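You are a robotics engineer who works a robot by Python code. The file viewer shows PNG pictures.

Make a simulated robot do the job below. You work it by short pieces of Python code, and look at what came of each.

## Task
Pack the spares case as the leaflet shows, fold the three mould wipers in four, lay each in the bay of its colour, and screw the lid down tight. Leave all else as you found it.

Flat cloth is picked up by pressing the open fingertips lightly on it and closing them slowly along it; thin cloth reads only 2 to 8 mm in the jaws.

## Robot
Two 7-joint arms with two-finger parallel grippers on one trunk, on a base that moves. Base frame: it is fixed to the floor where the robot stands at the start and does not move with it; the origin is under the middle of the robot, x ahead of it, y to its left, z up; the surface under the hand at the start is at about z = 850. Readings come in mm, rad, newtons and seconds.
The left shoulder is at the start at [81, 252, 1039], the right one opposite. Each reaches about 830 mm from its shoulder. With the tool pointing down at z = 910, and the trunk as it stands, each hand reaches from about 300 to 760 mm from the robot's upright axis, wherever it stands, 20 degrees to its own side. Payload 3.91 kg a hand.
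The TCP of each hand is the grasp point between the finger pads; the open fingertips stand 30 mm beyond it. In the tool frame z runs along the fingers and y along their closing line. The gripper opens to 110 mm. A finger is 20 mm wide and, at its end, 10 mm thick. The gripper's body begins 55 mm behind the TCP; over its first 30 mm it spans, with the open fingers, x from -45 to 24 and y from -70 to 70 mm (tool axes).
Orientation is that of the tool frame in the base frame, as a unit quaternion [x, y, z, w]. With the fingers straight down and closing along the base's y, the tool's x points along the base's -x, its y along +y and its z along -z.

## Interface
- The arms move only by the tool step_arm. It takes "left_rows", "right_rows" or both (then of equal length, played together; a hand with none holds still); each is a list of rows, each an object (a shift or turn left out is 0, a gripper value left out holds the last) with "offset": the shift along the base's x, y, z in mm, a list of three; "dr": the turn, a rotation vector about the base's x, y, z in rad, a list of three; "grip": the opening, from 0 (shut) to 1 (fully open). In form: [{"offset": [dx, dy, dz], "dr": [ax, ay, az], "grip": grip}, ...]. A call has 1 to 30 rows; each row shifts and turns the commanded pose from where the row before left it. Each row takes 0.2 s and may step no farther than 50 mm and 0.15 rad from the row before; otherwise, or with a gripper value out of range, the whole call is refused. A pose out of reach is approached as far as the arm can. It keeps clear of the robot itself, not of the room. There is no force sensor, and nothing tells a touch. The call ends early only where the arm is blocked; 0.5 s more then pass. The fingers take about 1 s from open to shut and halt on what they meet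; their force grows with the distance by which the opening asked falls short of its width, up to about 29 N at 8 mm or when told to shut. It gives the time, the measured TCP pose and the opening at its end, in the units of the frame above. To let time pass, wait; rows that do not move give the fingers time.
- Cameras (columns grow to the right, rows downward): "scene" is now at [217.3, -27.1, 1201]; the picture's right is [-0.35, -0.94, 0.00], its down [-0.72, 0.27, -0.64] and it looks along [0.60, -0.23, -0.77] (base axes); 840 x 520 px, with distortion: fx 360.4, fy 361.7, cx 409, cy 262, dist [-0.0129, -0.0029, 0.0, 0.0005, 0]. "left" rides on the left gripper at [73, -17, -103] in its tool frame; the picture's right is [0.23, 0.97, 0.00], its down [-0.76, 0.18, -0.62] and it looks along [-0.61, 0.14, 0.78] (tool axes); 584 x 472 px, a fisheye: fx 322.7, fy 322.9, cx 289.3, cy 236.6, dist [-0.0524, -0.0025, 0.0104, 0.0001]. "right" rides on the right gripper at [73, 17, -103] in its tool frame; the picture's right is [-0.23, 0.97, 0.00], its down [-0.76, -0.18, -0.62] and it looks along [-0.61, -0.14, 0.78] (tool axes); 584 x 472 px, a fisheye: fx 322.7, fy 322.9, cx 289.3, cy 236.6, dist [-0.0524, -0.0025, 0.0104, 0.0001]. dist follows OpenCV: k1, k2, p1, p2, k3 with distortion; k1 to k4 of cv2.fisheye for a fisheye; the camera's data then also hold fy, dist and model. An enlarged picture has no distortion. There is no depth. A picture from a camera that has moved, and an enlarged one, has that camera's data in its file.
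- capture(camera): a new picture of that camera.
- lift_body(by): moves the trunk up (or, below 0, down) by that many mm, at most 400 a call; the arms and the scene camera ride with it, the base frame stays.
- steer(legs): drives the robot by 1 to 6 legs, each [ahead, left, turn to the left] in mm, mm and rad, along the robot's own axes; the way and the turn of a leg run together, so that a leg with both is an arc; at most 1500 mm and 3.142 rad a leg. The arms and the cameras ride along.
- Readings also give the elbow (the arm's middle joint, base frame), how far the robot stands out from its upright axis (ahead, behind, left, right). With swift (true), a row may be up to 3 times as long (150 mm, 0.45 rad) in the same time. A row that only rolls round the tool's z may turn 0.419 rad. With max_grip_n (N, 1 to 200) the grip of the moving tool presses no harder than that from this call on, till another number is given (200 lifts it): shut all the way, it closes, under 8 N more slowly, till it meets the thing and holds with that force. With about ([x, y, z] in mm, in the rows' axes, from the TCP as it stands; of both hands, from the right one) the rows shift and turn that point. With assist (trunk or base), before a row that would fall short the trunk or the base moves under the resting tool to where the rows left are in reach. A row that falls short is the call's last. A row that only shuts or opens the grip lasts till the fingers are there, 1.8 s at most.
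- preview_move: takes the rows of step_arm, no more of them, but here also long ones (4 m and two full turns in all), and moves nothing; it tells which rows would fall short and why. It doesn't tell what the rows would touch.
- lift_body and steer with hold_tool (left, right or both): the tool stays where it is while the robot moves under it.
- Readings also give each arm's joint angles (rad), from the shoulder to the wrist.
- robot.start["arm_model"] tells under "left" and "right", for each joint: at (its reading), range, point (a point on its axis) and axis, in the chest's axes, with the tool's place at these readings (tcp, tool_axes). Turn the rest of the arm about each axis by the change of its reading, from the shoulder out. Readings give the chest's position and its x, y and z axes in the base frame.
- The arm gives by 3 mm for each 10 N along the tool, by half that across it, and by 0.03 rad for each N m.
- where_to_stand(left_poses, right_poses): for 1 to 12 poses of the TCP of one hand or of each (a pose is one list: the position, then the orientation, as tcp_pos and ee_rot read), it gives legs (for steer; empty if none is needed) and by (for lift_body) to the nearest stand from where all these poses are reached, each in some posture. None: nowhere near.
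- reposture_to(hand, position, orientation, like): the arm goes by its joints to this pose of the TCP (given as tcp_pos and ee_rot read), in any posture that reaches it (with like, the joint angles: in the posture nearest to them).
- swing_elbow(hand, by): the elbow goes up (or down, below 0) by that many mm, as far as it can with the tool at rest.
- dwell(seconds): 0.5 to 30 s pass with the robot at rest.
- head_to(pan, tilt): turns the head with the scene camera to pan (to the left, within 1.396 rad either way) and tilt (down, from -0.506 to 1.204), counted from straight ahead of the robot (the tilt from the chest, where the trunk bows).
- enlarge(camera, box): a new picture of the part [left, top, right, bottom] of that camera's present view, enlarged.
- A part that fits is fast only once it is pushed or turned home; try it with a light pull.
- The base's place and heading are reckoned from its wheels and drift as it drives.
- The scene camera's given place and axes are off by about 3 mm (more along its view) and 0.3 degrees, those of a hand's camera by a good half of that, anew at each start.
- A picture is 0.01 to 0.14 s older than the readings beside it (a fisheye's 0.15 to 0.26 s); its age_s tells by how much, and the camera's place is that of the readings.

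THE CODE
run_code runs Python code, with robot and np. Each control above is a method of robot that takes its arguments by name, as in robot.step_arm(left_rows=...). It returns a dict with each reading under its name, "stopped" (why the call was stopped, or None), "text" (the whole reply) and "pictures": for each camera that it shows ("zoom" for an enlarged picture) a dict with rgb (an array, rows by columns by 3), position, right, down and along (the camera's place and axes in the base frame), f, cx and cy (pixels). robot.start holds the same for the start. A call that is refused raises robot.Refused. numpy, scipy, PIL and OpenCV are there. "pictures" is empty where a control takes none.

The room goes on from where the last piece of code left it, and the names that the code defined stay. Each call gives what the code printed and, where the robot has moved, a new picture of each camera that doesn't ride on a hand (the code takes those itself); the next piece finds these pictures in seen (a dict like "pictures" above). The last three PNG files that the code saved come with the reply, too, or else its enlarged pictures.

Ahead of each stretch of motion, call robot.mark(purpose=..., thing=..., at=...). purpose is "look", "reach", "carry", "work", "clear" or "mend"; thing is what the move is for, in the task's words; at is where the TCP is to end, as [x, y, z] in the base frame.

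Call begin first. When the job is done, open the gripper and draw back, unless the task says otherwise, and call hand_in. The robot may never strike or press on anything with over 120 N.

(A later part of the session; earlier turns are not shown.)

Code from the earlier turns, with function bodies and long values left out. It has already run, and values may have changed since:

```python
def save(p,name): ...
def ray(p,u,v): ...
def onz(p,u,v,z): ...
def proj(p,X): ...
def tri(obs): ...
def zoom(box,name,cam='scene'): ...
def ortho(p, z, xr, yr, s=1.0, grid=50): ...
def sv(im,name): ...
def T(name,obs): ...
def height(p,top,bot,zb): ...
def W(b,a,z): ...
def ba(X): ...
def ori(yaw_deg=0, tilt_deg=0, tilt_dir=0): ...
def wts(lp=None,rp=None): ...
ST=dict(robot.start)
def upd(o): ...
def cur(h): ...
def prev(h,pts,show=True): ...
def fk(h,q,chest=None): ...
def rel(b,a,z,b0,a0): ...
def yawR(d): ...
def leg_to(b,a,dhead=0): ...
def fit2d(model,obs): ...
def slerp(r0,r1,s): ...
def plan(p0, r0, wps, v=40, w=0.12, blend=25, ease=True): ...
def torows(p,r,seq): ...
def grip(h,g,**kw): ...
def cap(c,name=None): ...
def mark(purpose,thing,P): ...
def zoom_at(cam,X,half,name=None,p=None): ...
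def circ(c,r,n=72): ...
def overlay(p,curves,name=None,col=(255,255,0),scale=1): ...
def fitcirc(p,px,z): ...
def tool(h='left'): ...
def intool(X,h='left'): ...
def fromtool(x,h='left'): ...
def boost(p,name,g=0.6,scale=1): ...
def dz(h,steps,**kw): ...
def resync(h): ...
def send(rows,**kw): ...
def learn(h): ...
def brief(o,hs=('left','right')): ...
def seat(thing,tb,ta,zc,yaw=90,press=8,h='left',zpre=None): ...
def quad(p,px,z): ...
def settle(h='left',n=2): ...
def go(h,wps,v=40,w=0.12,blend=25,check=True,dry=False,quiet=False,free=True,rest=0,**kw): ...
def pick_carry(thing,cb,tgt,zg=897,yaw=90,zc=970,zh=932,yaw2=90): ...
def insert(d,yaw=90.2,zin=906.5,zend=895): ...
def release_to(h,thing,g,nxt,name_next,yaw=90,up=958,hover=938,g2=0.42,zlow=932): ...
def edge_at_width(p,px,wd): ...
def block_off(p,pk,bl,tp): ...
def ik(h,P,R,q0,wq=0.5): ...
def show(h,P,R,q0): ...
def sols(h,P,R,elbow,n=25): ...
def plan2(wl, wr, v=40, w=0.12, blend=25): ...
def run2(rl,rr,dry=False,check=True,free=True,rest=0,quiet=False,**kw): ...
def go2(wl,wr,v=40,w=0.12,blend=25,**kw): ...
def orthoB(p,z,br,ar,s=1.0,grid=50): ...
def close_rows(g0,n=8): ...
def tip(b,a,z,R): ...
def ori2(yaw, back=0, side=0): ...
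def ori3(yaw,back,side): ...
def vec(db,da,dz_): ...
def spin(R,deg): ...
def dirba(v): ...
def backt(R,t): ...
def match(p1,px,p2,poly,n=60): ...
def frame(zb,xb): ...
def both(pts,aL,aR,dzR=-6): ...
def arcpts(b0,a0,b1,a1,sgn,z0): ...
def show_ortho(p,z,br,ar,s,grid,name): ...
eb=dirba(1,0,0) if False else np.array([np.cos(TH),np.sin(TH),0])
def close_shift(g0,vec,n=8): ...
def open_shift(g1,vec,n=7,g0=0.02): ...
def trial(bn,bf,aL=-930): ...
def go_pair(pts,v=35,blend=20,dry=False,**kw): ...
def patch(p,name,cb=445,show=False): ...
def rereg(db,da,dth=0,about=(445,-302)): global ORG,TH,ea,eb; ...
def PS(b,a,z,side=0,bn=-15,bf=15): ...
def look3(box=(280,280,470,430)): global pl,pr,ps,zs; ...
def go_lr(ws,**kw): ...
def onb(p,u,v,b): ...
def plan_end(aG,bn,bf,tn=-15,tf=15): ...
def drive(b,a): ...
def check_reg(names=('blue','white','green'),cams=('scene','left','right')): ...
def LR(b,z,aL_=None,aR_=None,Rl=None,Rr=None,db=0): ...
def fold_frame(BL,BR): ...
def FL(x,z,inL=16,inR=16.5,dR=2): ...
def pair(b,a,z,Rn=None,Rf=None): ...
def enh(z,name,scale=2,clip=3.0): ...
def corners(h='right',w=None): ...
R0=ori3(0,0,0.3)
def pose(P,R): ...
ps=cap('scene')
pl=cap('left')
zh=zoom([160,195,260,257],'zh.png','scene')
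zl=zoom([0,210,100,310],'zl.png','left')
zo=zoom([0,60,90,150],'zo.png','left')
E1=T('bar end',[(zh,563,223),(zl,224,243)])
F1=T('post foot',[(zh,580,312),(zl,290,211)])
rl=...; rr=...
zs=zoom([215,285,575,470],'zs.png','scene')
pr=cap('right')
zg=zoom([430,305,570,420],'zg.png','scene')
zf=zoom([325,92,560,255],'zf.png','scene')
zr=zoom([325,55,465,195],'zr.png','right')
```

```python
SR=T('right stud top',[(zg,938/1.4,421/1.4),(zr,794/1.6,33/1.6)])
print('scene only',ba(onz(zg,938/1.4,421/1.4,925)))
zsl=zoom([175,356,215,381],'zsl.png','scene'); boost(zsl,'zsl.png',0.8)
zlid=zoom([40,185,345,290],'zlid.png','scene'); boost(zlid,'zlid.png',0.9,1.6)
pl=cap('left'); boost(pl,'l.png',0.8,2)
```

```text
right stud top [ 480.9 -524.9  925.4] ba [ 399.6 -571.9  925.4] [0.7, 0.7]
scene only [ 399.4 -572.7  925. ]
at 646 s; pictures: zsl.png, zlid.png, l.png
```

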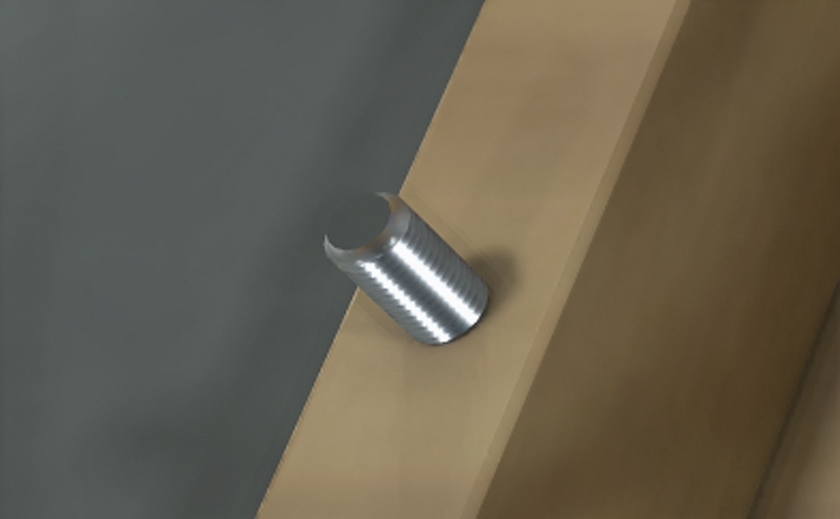

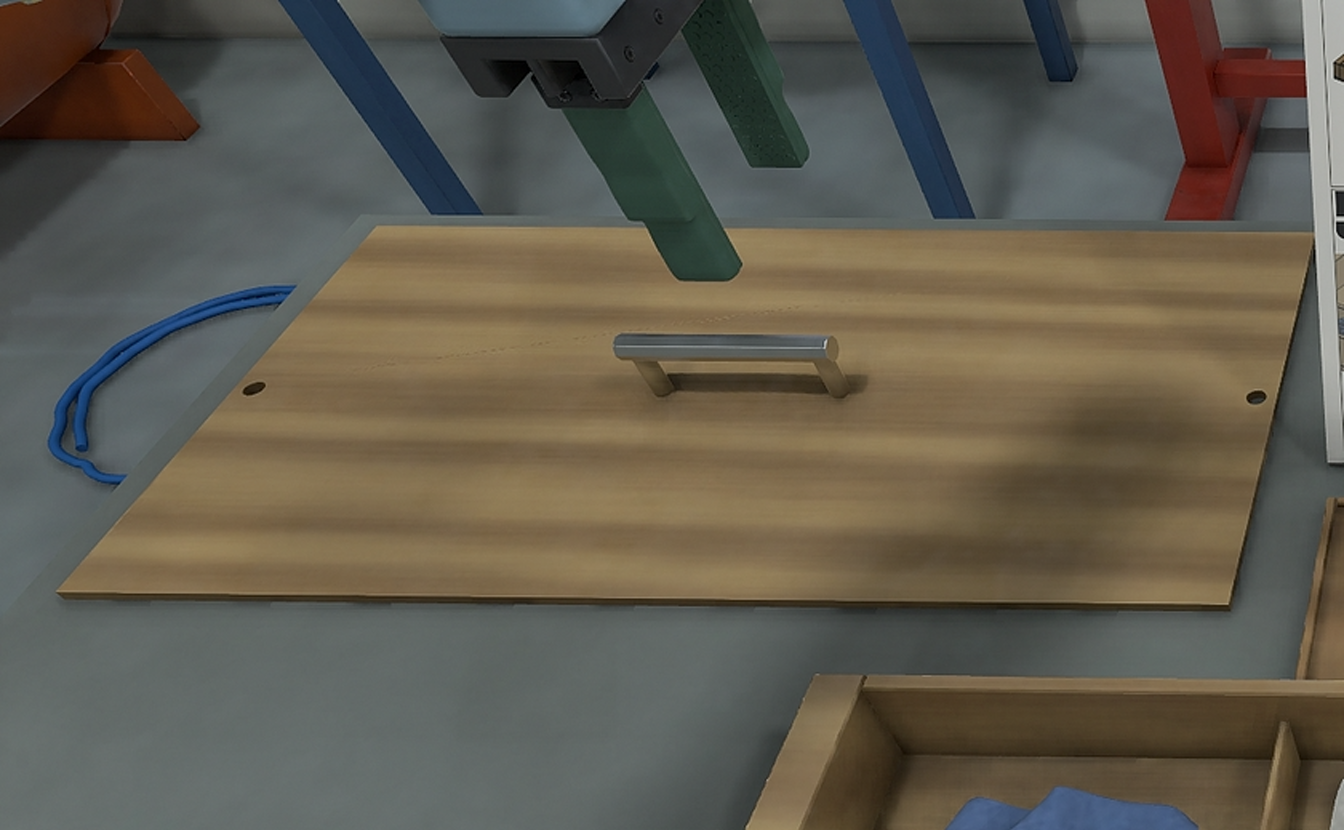

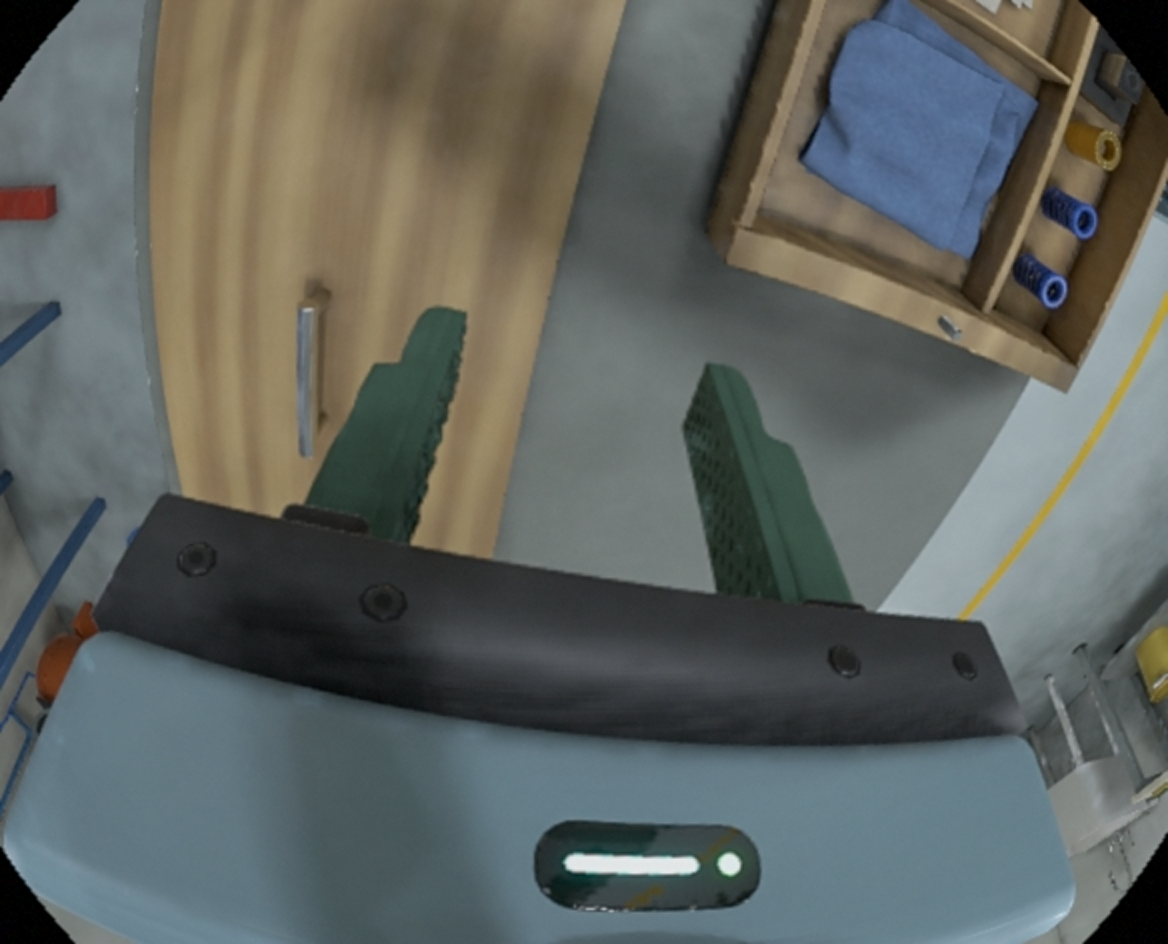

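```python
k=1/1.6
for n,(u,v) in dict(nl=(57,592),nr=(1229,605),fl=(374,226),hl=(254,388),hr=(1256,397),footL=(663,391),footR=(838,392)).items():
    print(n,ba(onz(zlid,u*k,v*k,856)))
print('SL scene',ba(onz(zsl,358,221,925)),'foot',ba(onz(zsl,452,310,906)))
mark('reach','lid',W(643,112,980))
drive(80,-215)
o=upd(robot.lift_body(by=-125)); resync('left'); resync('right'); brief(o)
print(ST['chest position'],ST['chest axes'],ST['stands out'],ST['trunk travel left (down, up)'])
```

```text
nl [615.5 379.8 856. ]
nr [ 615.7 -173.   856. ]
fl [890.9 380.6 856. ]
hl [753.9 369.5 856. ]
hr [ 754.8 -162.1  856. ]
footL [754.8 152.  856. ]
footR [755.4  59.3 856. ]
SL scene [399.9 -34.5 925. ] foot [399.3 -35.6 906. ]
leg [ 24.  147.3  -0. ] None base [  81.5 -216.3    0. ]
left: ba=[646.7 104.9 987.2] err=[0. 0. 0.] rot=[-0.  -0.  89.4] w=55.2 q=[1.95, 0.82, -1.17, 1.52, -1.67, 1.87, -0.92] right: ba=[ 580.4 -400.7  985.9] err=[0. 0. 0.] rot=[ 0.5  0.2 88.7] w=46.1 q=[1.82, 0.63, -1.02, 1.83, 1.46, -2.0, -0.44] t=649.9
[164.3, -210.7, 1118.3] [[0.8641, 0.1293, -0.4864], [-0.148, 0.989, 0.0], [0.4811, 0.072, 0.8737]] [621.0, 300.0, 554.0, 505.0] [-373.0, 141.0]
at 650 s; pictures: scene
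```

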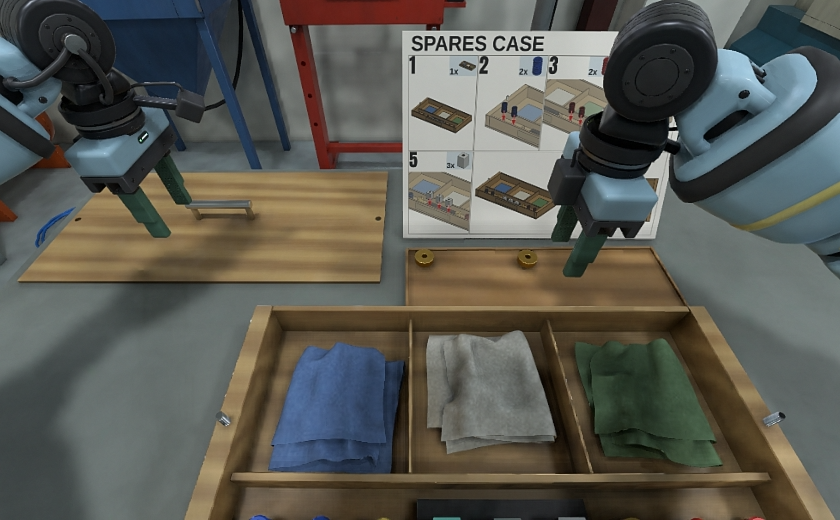

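```python
print(ba(np.array(ST['left_elbow'])),ba(np.array(ST['right_elbow'])),ba(np.array(ST['chest position'])))
ps=cap('scene'); print(ba(ps['position']))
a1=zoom([203,406,243,431],'a1.png','scene'); a2=zoom([753,406,793,431],'a2.png','scene'); a3=zoom([505,245,549,272],'a3.png','scene'); a4=zoom([180,188,270,244],'a4.png','scene')
im=np.vstack([np.hstack([a1['rgb'],a2['rgb']]),np.hstack([a3['rgb'],a4['rgb'][:a3['rgb'].shape[0]]])]) if a1['rgb'].shape==a2['rgb'].shape else None
print([x['rgb'].shape for x in (a1,a2,a3,a4)])
def tile(zs,name,g=0.8,cols=2):
    H=max(z['rgb'].shape[0] for z in zs); Wd=max(z['rgb'].shape[1] for z in zs); rows=-(-len(zs)//cols)
    im=np.zeros((H*rows,Wd*cols,3),np.uint8)
    for i,z in enumerate(zs):
        r=(255*(np.asarray(z['rgb'])/255.)**g).astype(np.uint8); im[H*(i//cols):H*(i//cols)+r.shape[0],Wd*(i%cols):Wd*(i%cols)+r.shape[1]]=r
    sv(im,name); return H,Wd
print(tile([a1,a2,a3,a4],'t.png'))
pl=cap('left'); pr=cap('right'); tile([pl,pr],'h.png')
```

```text
[ 396.3  262.5 1089.9] [ 428.  -642.1 1050.2] [ 132.9 -214.4 1118.3]
[ 284.6 -213.6 1277.4]
[(519, 840, 3), (519, 840, 3), (519, 840, 3), (519, 840, 3)]
(519, 840)
at 650 s; pictures: a4.png, t.png, h.png
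```

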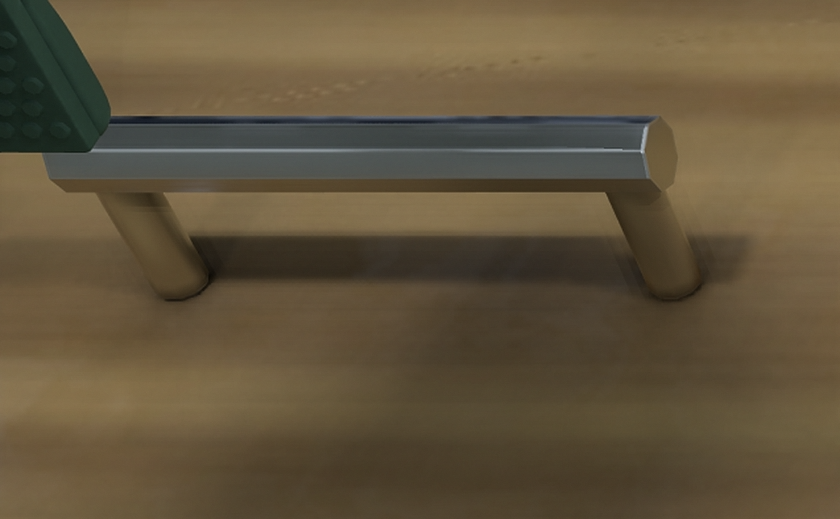

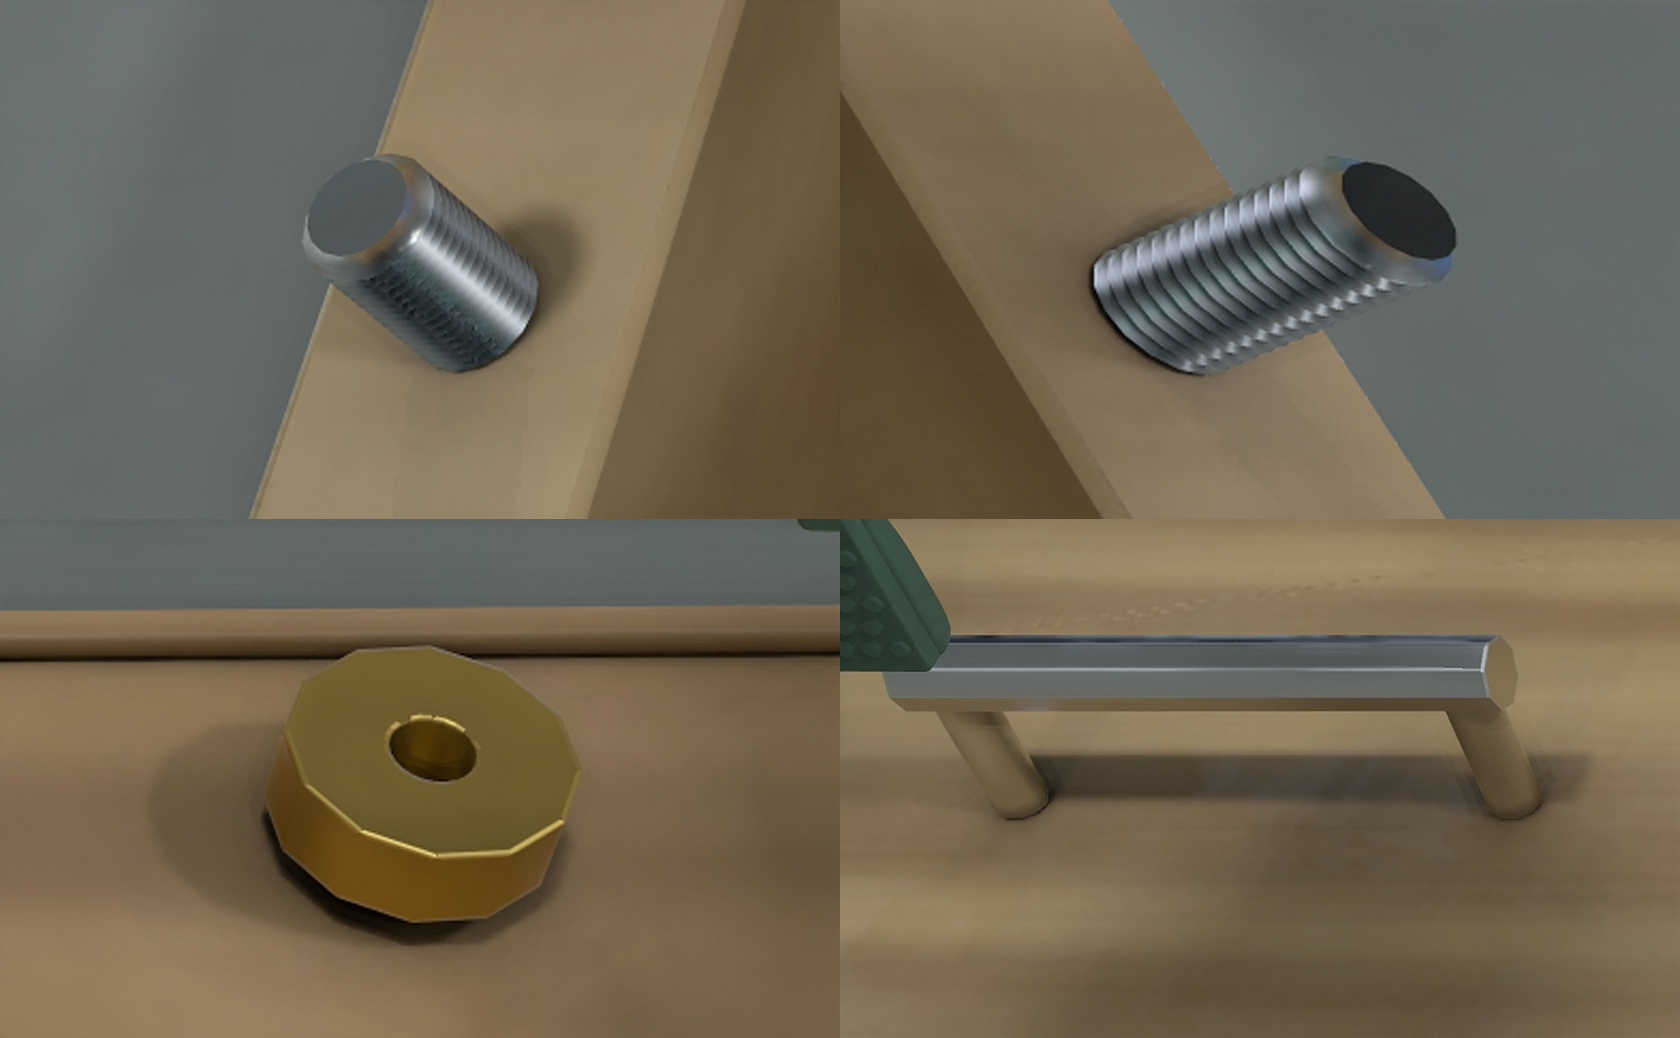

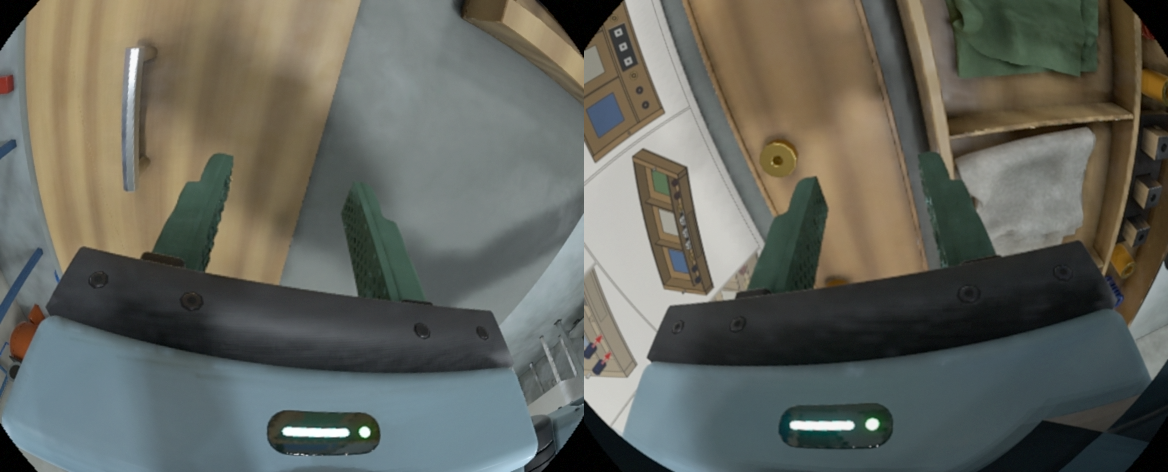

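```python
print('SL',ba(onz(a1,356,208,925)),'SR',ba(onz(a2,559,210,925)))
b1=zoom([90,30,190,200],'b1.png','left'); b2=zoom([165,130,225,190],'b2.png','right')
print(tile([b1,b2],'t.png'))
nv=[(357,130),(430,127),(503,151),(560,196),(581,251),(563,302),(511,332),(437,336),(361,312),(306,266),(285,213),(304,162)]
for zz in (866,868):
    pts=np.array([ba(onz(a3,u,v,zz)) for u,v in nv]); c=pts.mean(0); print(c,np.linalg.norm(pts-c,axis=1),np.degrees(np.arctan2(pts[:,1]-c[1],pts[:,0]-c[0])))
```

```text
SL [400.  -31.9 925. ] SR [ 399.  -572.4  925. ]
(584, 584)
[ 657.1 -396.2  866. ] [15.1 15.  14.9 15.1 14.9 14.9 14.7 14.7 14.9 14.9 15.  14.9] [  19.   -11.1  -41.   -71.1 -100.9 -131.3 -160.5  169.4  139.   109.3
   80.7   49.7]
[ 655.3 -395.3  868. ] [15.  14.9 14.8 15.  14.8 14.8 14.7 14.6 14.8 14.9 14.9 14.8] [  19.   -11.1  -41.   -71.1 -100.9 -131.3 -160.5  169.4  139.   109.3
   80.7   49.7]
at 650 s; pictures: b1.png, b2.png, t.png
```

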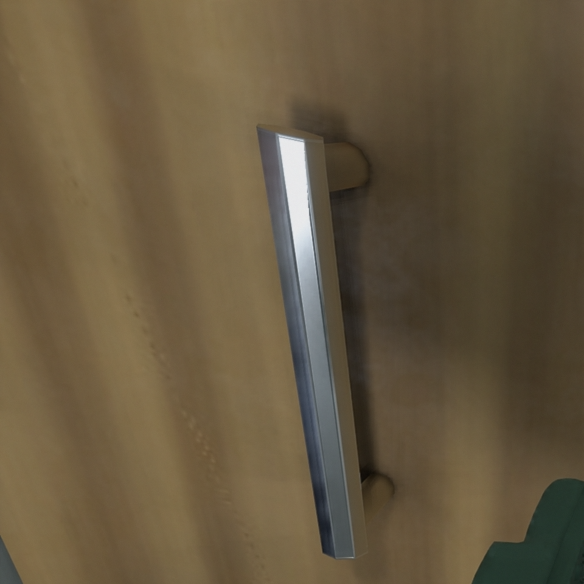

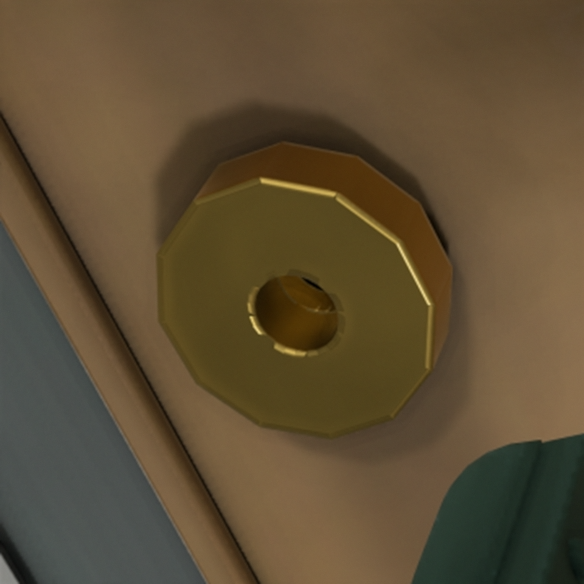

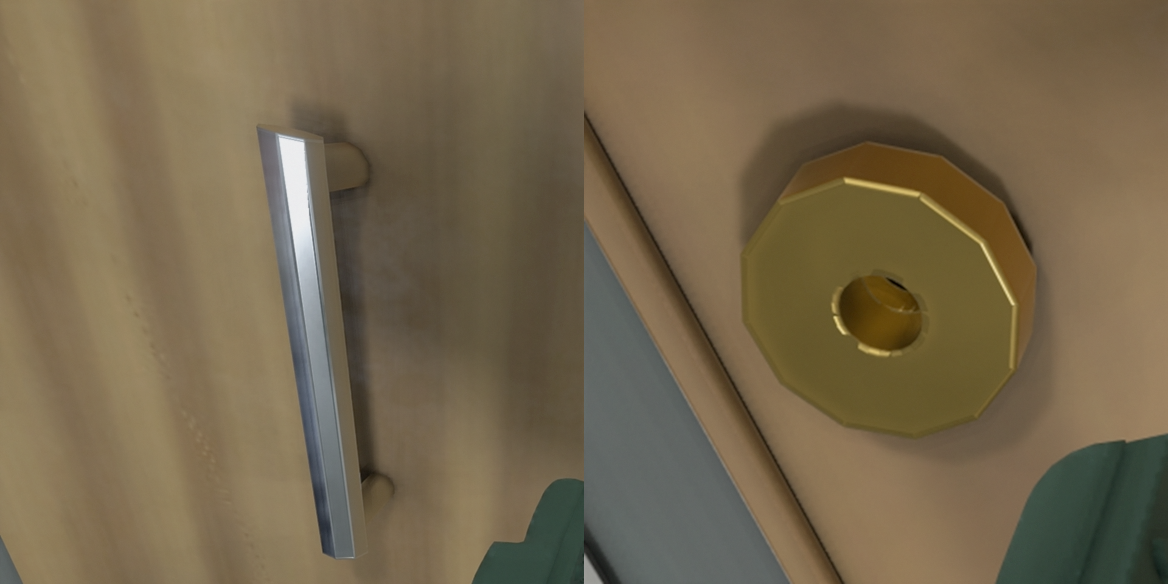

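```python
nv2=[(260,178),(336,193),(400,240),(432,304),(430,370),(394,418),(333,437),(261,425),(196,383),(159,319),(158,254),(196,199)]
for zz in (866,868,870):
    pts=np.array([ba(onz(b2,u,v,zz)) for u,v in nv2]); c=pts.mean(0); print(c,np.linalg.norm(pts-c,axis=1).mean(),np.degrees(np.arctan2(pts[:,1]-c[1],pts[:,0]-c[0]))[:4])
cs=np.mean(nv,0); cr=np.mean(nv2,0)
NR=T('nut top',[(a3,*cs),(b2,*cr)])
# height of side: vertex top (437,336)->(414,402)
V=onz(a3,437,336,NR[2]); 
for h in (8,10,11,12,14): print(h,proj(a3,V-[0,0,h]))
print('hole dia',np.linalg.norm(onz(b2,252,303,NR[2])-onz(b2,340,322,NR[2])))
E1=T('bar end R',[(a4,660,153),(b1,291,133)])
print('left end',ba(onz(b1,344,553,E1[2])),ba(onz(a4,60,155,E1[2])))
print('feet',ba(onz(a4,676,281,856)),ba(onz(a4,183,283,856)),ba(onz(b1,349,165,856)),ba(onz(b1,379,488,856)))
print('bar dia',np.linalg.norm(ray(a4,400,116)[1]-ray(a4,400,192)[1])*np.linalg.norm(W(757,112,886)-a4['position']))
c1=zoom([362,208,394,228],'c1.png','scene'); c2=zoom([62,209,94,229],'c2.png','scene'); tile([c1,c2],'t.png')
```

```text
[ 659.4 -392.4  866. ] 15.116282187968226 [-100.9 -131.  -161.1  169.4]
[ 658.5 -393.2  868. ] 14.980405494143819 [-100.9 -131.  -161.1  169.4]
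[ 657.6 -393.9  870. ] 14.844528800319331 [-100.9 -131.  -161.1  169.4]
nut top [ 709.  -311.6  868.5] ba [ 656.7 -394.7  868.5] [1.6, 1.6]
8 [[417.4 387.3]]
10 [[412.6 400. ]]
11 [[410.2 406.3]]
12 [[407.8 412.6]]
14 [[403.1 425.2]]
hole dia 9.298450949196
bar end R [749.3 154.  878.6] ba [765.3  59.9 878.6] [0.5, 0.5]
left end [765.5 177.9 878.6] [765.  171.  878.6]
feet [755.5  61.  856. ] [754.8 154.1 856. ] [761.4  67.  856. ] [761.2 163.  856. ]
bar dia 13.852160755346269
at 650 s; pictures: c1.png, c2.png, t.png
```

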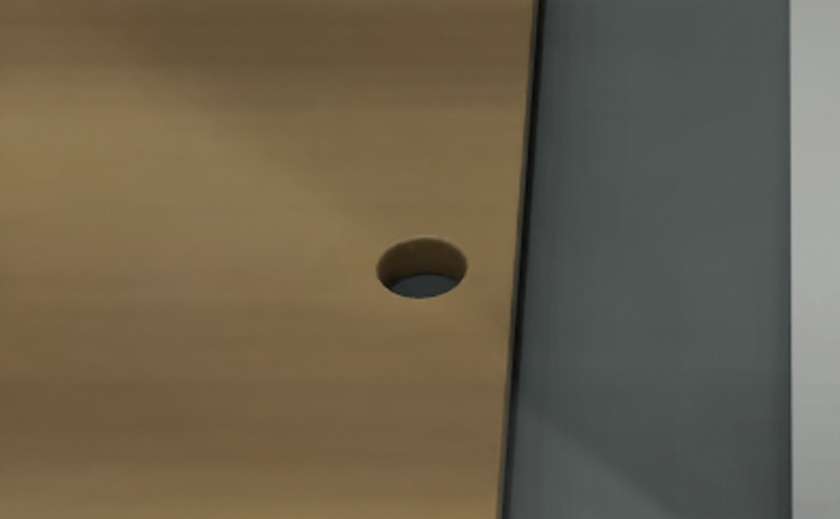

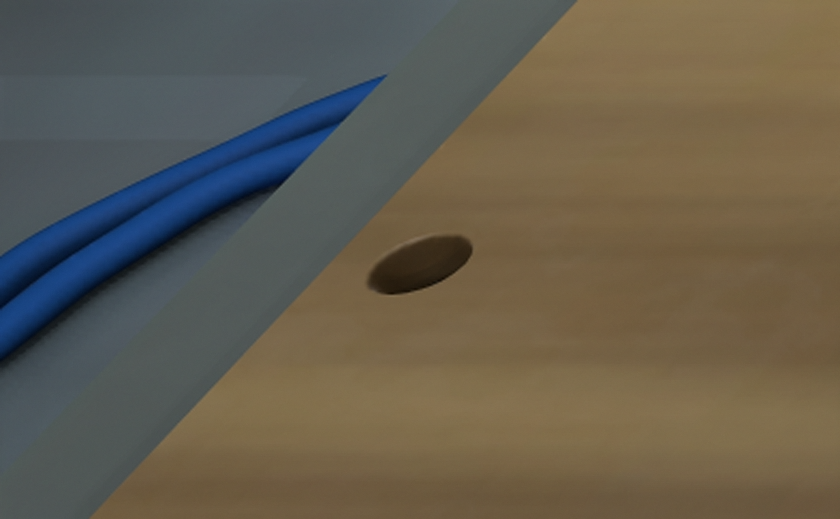

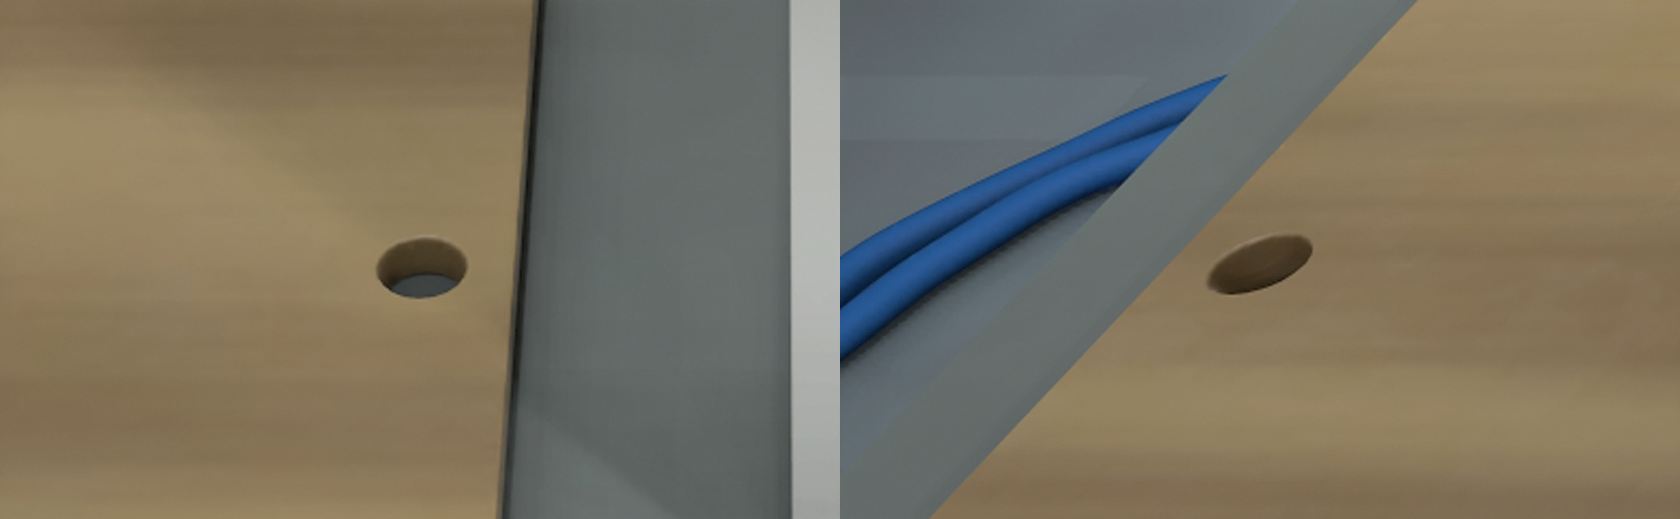

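```python
def chain(h,pts,q=None,wq=0.5):
    q=np.array(ST[h+'_joint angles']) if q is None else q
    p,r=cur(h)
    for P,R in pts:
        n=int(max(2,np.linalg.norm(P-p)/30,np.linalg.norm((R*r.inv()).as_rotvec())/0.2))
        for s in np.linspace(0,1,n+1)[1:]:
            q,e=ik(h,p+(P-p)*s,slerp(r,R,s),q,wq)
        p,r=P,R
        print(h,ba(P),np.round(q,2).tolist(),'err',round(e,1),'elbow',ba(fk(h,q)[2][3]))
chain('right',[(W(657,-393,930),ori(184)),(W(657,-393,889),ori(184)),(W(600,-480,990),ori(200)),(W(385,-640,975),ori(240)),(W(399,-572,955),ori(240)),(W(399,-572,955),ori(120)),(W(399,-572,950),ori(0)),(W(399,-572,948),ori(-80))])
chain('left',[(W(761,115,930),ori(90)),(W(761,115,889),ori(90)),(W(740,115,975),ori(90)),(W(500,80,985),ori(90)),(W(399,-302,975),ori(90)),(W(399,-302,945),ori(90)),(W(399,-302,1010),ori(90)),(W(657,-237,930),ori(184)),(W(657,-237,889),ori(184)),(W(600,-200,990),ori(200)),(W(399,-32,955),ori(260)),(W(399,-32,955),ori(120)),(W(399,-32,950),ori(0)),(W(399,-32,950),ori(-60))])
print('tray wall',ba(onz(a3,200,140,854)),ba(onz(a3,200,118,860)),ba(onz(b2,110,290,854)))
```

```text
right [ 657. -393.  930.] [1.86, 0.53, -1.2, 1.49, 1.36, -1.81, -2.31] err 0.0 elbow [ 447.3 -609.9 1054.6]
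right [ 657. -393.  889.] [1.8, 0.53, -1.23, 1.48, 1.31, -1.74, -2.32] err 0.0 elbow [ 442.7 -610.9 1035.6]
right [ 600. -480.  990.] [1.91, 0.81, -1.12, 1.76, 1.51, -1.91, -2.59] err 0.0 elbow [ 397.2 -689.8 1079.1]
right [ 385. -640.  975.] [0.97, 1.44, -0.15, 2.48, 1.69, -1.98, -2.97] err 74.6 elbow [ 198.4 -795.7 1078.4]
right [ 399. -572.  955.] [1.24, 1.28, -0.48, 2.48, 1.65, -1.98, -2.97] err 36.3 elbow [ 242.5 -781.5 1046.2]
right [ 399. -572.  955.] [0.85, 1.34, -0.09, 2.46, 1.63, -1.9, -1.15] err 0.0 elbow [ 205.1 -789.5 1043.2]
right [ 399. -572.  950.] [0.84, 1.38, -0.12, 2.46, 1.62, -1.85, 0.94] err 0.0 elbow [ 200.4 -792.4 1054.7]
right [ 399. -572.  948.] [0.84, 1.4, -0.14, 2.46, 1.62, -1.82, 2.33] err 0.0 elbow [ 198.5 -793.6 1060.7]
left [761. 115. 930.] [1.99, 0.48, -1.26, 0.77, -1.82, 1.69, -1.31] err 0.0 elbow [ 458.2  166.  1089.3]
left [761. 115. 889.] [1.92, 0.48, -1.27, 0.76, -1.83, 1.63, -1.31] err 0.0 elbow [ 456.6  165.3 1069.6]
left [740. 115. 975.] [2.03, 0.56, -1.24, 0.94, -1.79, 1.79, -1.22] err 0.0 elbow [ 447.2  190.9 1103.9]
left [500.  80. 985.] [1.89, 1.09, -1.12, 2.15, -1.49, 1.85, -0.52] err 0.0 elbow [ 327.2  320.3 1087.4]
left [ 399. -302.  975.] [2.02, -0.06, -1.35, 1.89, -1.56, 1.8, 0.37] err 0.0 elbow [ 480.4  -12.6 1094.5]
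left [ 399. -302.  945.] [1.97, -0.05, -1.41, 1.9, -1.62, 1.76, 0.37] err 0.0 elbow [ 479.7   -9.5 1077.9]
left [ 399. -302. 1010.] [2.07, -0.08, -1.29, 1.86, -1.49, 1.84, 0.38] err 0.0 elbow [ 480.   -16.6 1114.7]
left [ 657. -237.  930.] [1.99, 0.02, -1.38, 1.11, -1.73, 1.7, 1.13] err 0.0 elbow [ 482.9   15.7 1085.6]
left [ 657. -237.  889.] [1.93, 0.02, -1.42, 1.1, -1.77, 1.64, 1.13] err 0.0 elbow [ 480.8   16.2 1064.4]
left [ 600. -200.  990.] [2.04, 0.2, -1.3, 1.48, -1.64, 1.83, 1.62] err 0.0 elbow [ 482.3   74.9 1103.1]
left [399. -32. 955.] [2.45, 0.86, -1.81, 2.48, -1.38, 1.41, 2.97] err 2.9 elbow [ 375.3  271.4 1188.5]
left [399. -32. 955.] [1.73, 0.79, -1.04, 2.48, -1.5, 1.93, 0.6] err 2.8 elbow [ 393.   255.3 1035.4]
left [399. -32. 950.] [1.66, 0.77, -0.99, 2.48, -1.53, 1.98, -1.5] err 3.3 elbow [ 391.9  250.2 1018.6]
left [399. -32. 950.] [1.66, 0.77, -0.99, 2.48, -1.53, 1.98, -2.55] err 3.4 elbow [ 391.9  250.2 1018.6]
tray wall [ 681.2 -379.2  854. ] [ 678.8 -377.4  860. ] [ 683.9 -395.9  854. ]
at 650 s; pictures: none, as the robot has not moved
```

```python
mark('reach','lid and right thumb nut',W(761,115.3,889.5))
rl,rr=plan2([(W(745,114,955),ori(90),0.42),(W(761,115.3,932),ori(90),0.42)],[(W(650,-394,950),ori(172),0.42),(W(657.5,-393.5,922),ori(184),0.42)],v=30,w=0.145,blend=20)
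print(len(rl))
run2(rl,rr,rest=2)
pl=cap('left'); pr=cap('right')
b1=zoom([190,60,390,300],'b1.png','left'); b2=zoom([225,110,355,240],'b2.png','right')
tile([pl,pr,b1,b2],'t.png')
```

```text
13
left: ba=[761.1 116.2 931.3] err=[ 0.1  0.9 -0.7] rot=[-0.4 -0.2 89.9] w=46.3 q=[2.0, 0.49, -1.31, 0.78, -1.78, 1.67, -1.3] t=653.0
right: ba=[ 657.  -394.7  920.8] err=[-0.5 -1.2 -1.2] rot=[   0.5    0.6 -175.9] w=46.1 q=[1.95, 0.57, -1.38, 1.5, 1.45, -1.68, -2.3] t=653.0
at 653 s; pictures: scene, b1.png, b2.png, t.png
```

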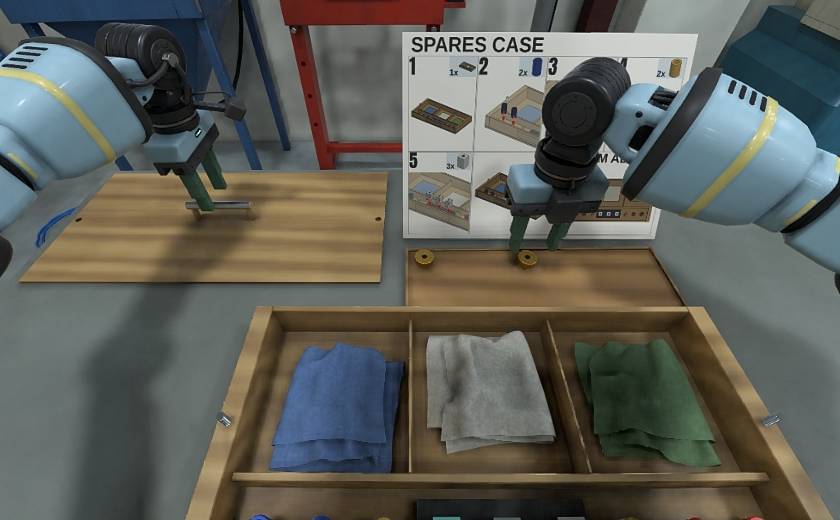

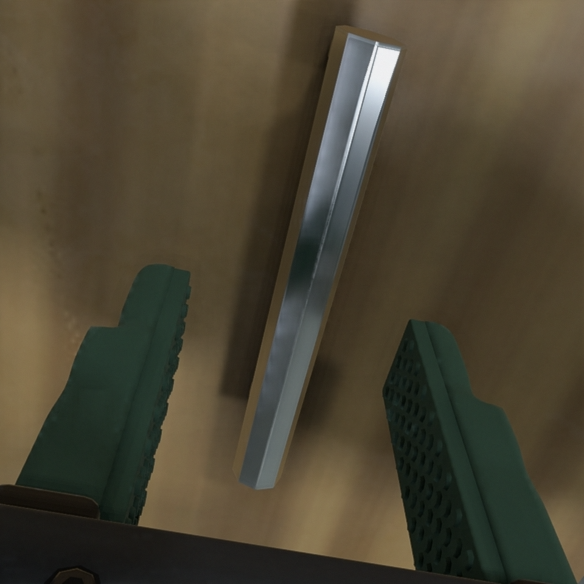

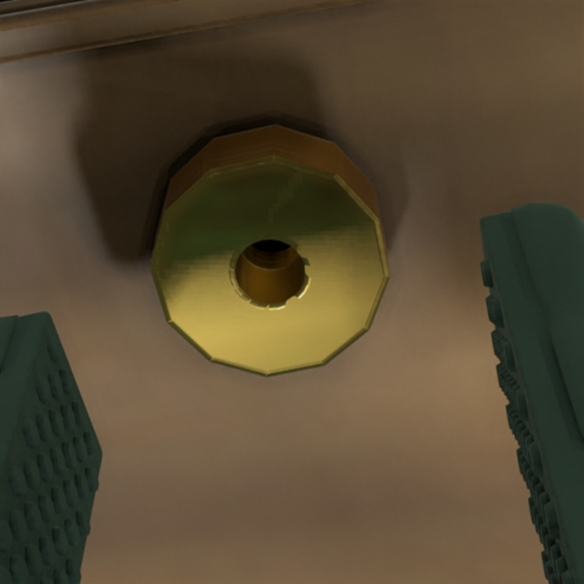

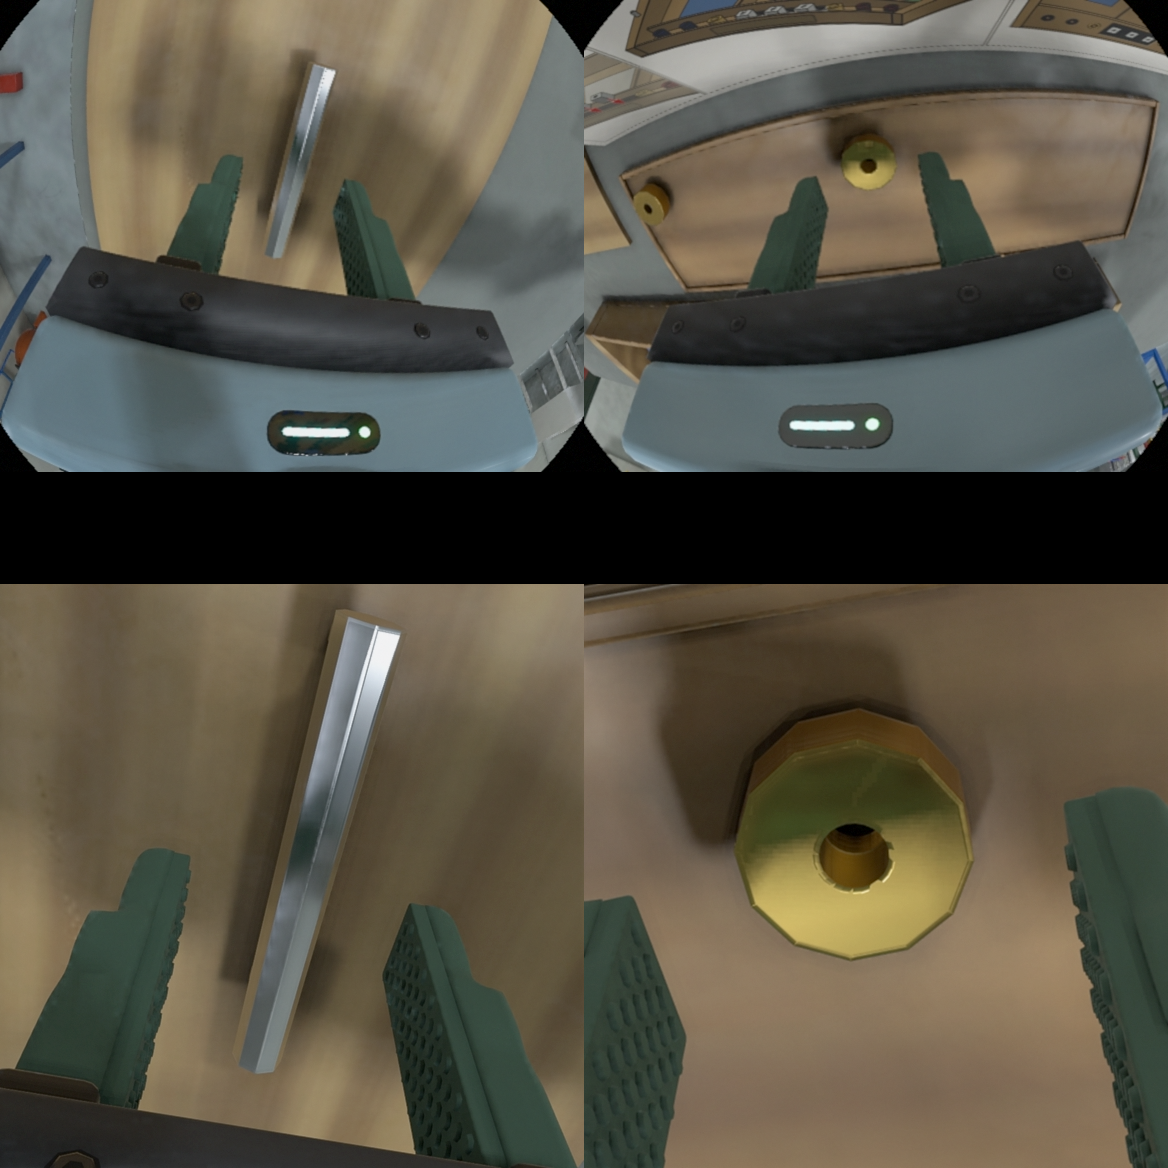

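```python
nv3=[(272,157),(333,173),(377,217),(390,276),(370,329),(325,365),(268,377),(211,361),(168,322),(151,266),(164,209),(208,170)]
for zz in (866,868,870):
    pts=np.array([ba(onz(b2,u,v,zz)) for u,v in nv3]); c=pts.mean(0); print(c,np.linalg.norm(pts-c,axis=1).mean(),np.degrees(np.arctan2(pts[:,1]-c[1],pts[:,0]-c[0]))[:4])
for zz in (892,894,896):
    A,B=ba(onz(b1,377,42,zz)),ba(onz(b1,254,490,zz)); print(A,B,(A+B)/2,np.degrees(np.arctan2(-(B[0]-A[0]),B[1]-A[1])))
# depth marks in the bore (far wall)
C=W(*np.array([ba(onz(b2,u,v,868)) for u,v in nv3]).mean(0))
for d in (0,10,12,14,16): print(d,proj(b2,C-eb*4.5-[0,0,d]))
b3=zoom([262,140,308,186],'b3.png','right'); boost(b3,'b3.png',0.6,1.5)
b4=zoom([45,180,95,230],'b4.png','right'); boost(b4,'b4.png',0.6,1.5)
c1=zoom([362,208,394,228],None or 'c1.png','scene'); c2=zoom([62,209,94,229],'c2.png','scene')
HR0=onz(c1,422,267,856); HL0=onz(c2,420,264,856); print('holes scene',ba(HR0),ba(HL0))
tile([b3,b4],'t.png',0.6)
```

```text
[ 654.9 -392.6  866. ] 15.393312234088976 [ -10.5  -39.9  -70.1 -101.1]
[ 655.8 -392.8  868. ] 15.199197325714612 [ -10.5  -39.9  -70.1 -101.1]
[ 656.8 -393.   870. ] 15.005082417340224 [ -10.5  -39.9  -70.1 -101.1]
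[759.2  58.8 892. ] [759.6 171.7 892. ] [759.4 115.3 892. ] -0.1924043555181152
[759.5  58.6 894. ] [759.8 169.9 894. ] [759.6 114.2 894. ] -0.1924043555183454
[759.7  58.4 896. ] [760.1 168.  896. ] [759.9 113.2 896. ] -0.19240435551822574
0 [[275.5 303.4]]
10 [[276.6 269. ]]
12 [[276.8 262.4]]
14 [[277. 256.]]
16 [[277.2 249.7]]
holes scene [ 756.  -158.9  856. ] [754.6 373.8 856. ]
at 653 s; pictures: c1.png, c2.png, t.png
```

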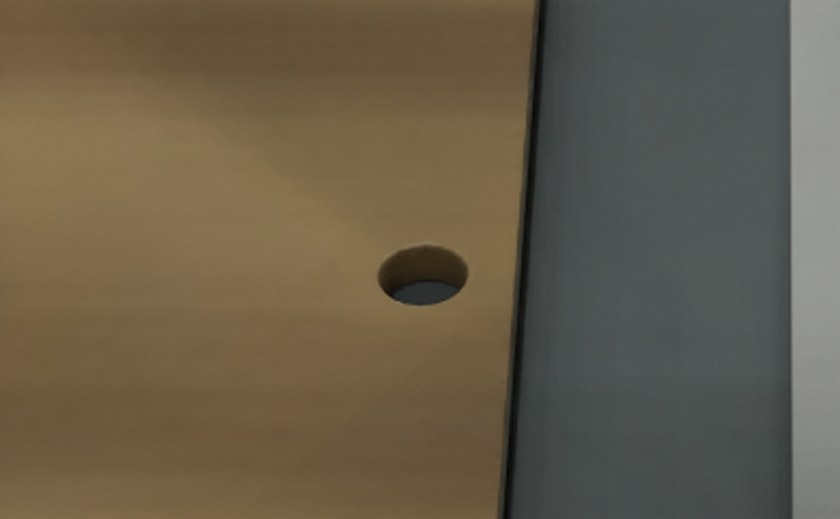

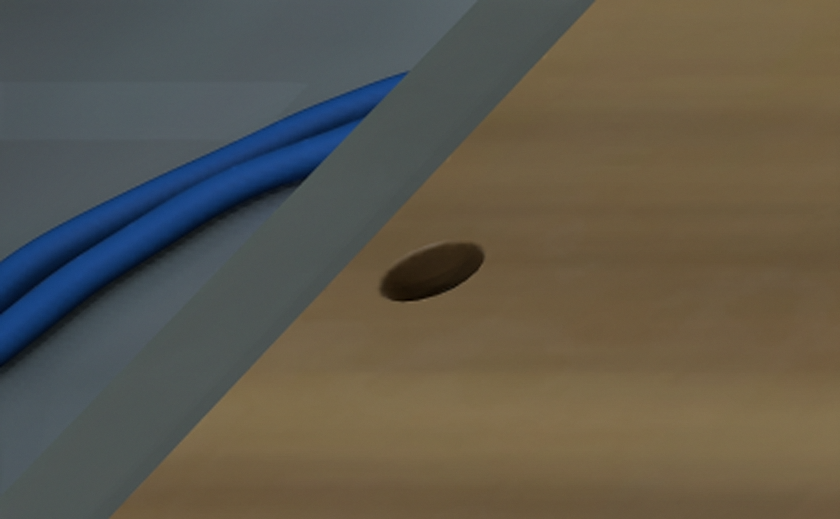

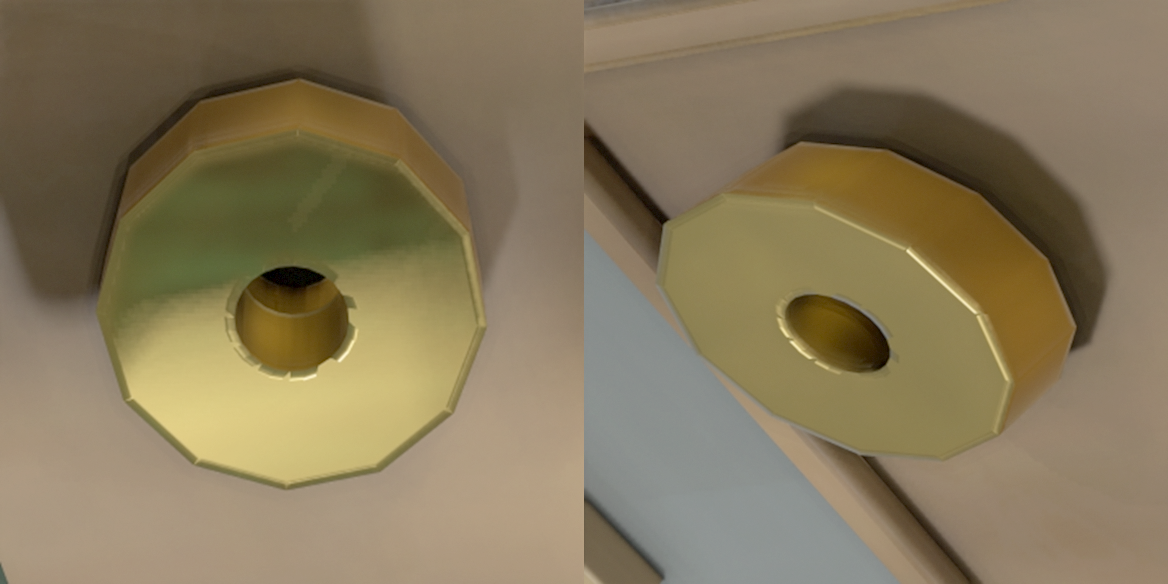

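```python
rl,rr=plan2([(W(760.3,114.7,889.5),ori(90),0.3)],[(W(657,-393.2,888.3),ori(184.3),0.38)],v=12,w=0.1)
run2(rl,rr,rest=1)
o=send({'left':close_rows(0.3,4)+[{'offset':[0,0,0]}]*2,'right':close_rows(0.38,4)+[{'offset':[0,0,0]}]*2}); brief(o)
pl=cap('left'); pr=cap('right')
b1=zoom([190,90,390,300],'b1.png','left'); b2=zoom([225,140,355,270],'b2.png','right')
tile([b1,b2],'t.png')
```

```text
left: ba=[761.2 114.6 887.7] err=[ 0.9 -0.1 -1.8] rot=[ 0.3 -0.1 89.9] w=33.3 q=[1.93, 0.49, -1.32, 0.78, -1.79, 1.61, -1.3] t=654.8
right: ba=[ 658.6 -395.7  887.1] err=[ 1.6 -2.5 -1.2] rot=[  -0.4    0.3 -176. ] w=42.3 q=[1.9, 0.56, -1.4, 1.48, 1.42, -1.64, -2.31] t=654.8
left: ba=[761.1 114.6 887.7] err=[ 0.5 -0.1 -1.2] rot=[ 0.3 -0.1 89.9] w=13.6 q=[1.93, 0.49, -1.32, 0.78, -1.79, 1.61, -1.3] right: ba=[ 658.5 -395.7  887.2] err=[ 0.9 -1.7 -0.7] rot=[  -0.4    0.3 -176. ] w=27.0 q=[1.9, 0.56, -1.4, 1.48, 1.42, -1.64, -2.31] t=656.7
at 657 s; pictures: scene, b1.png, b2.png, t.png
```

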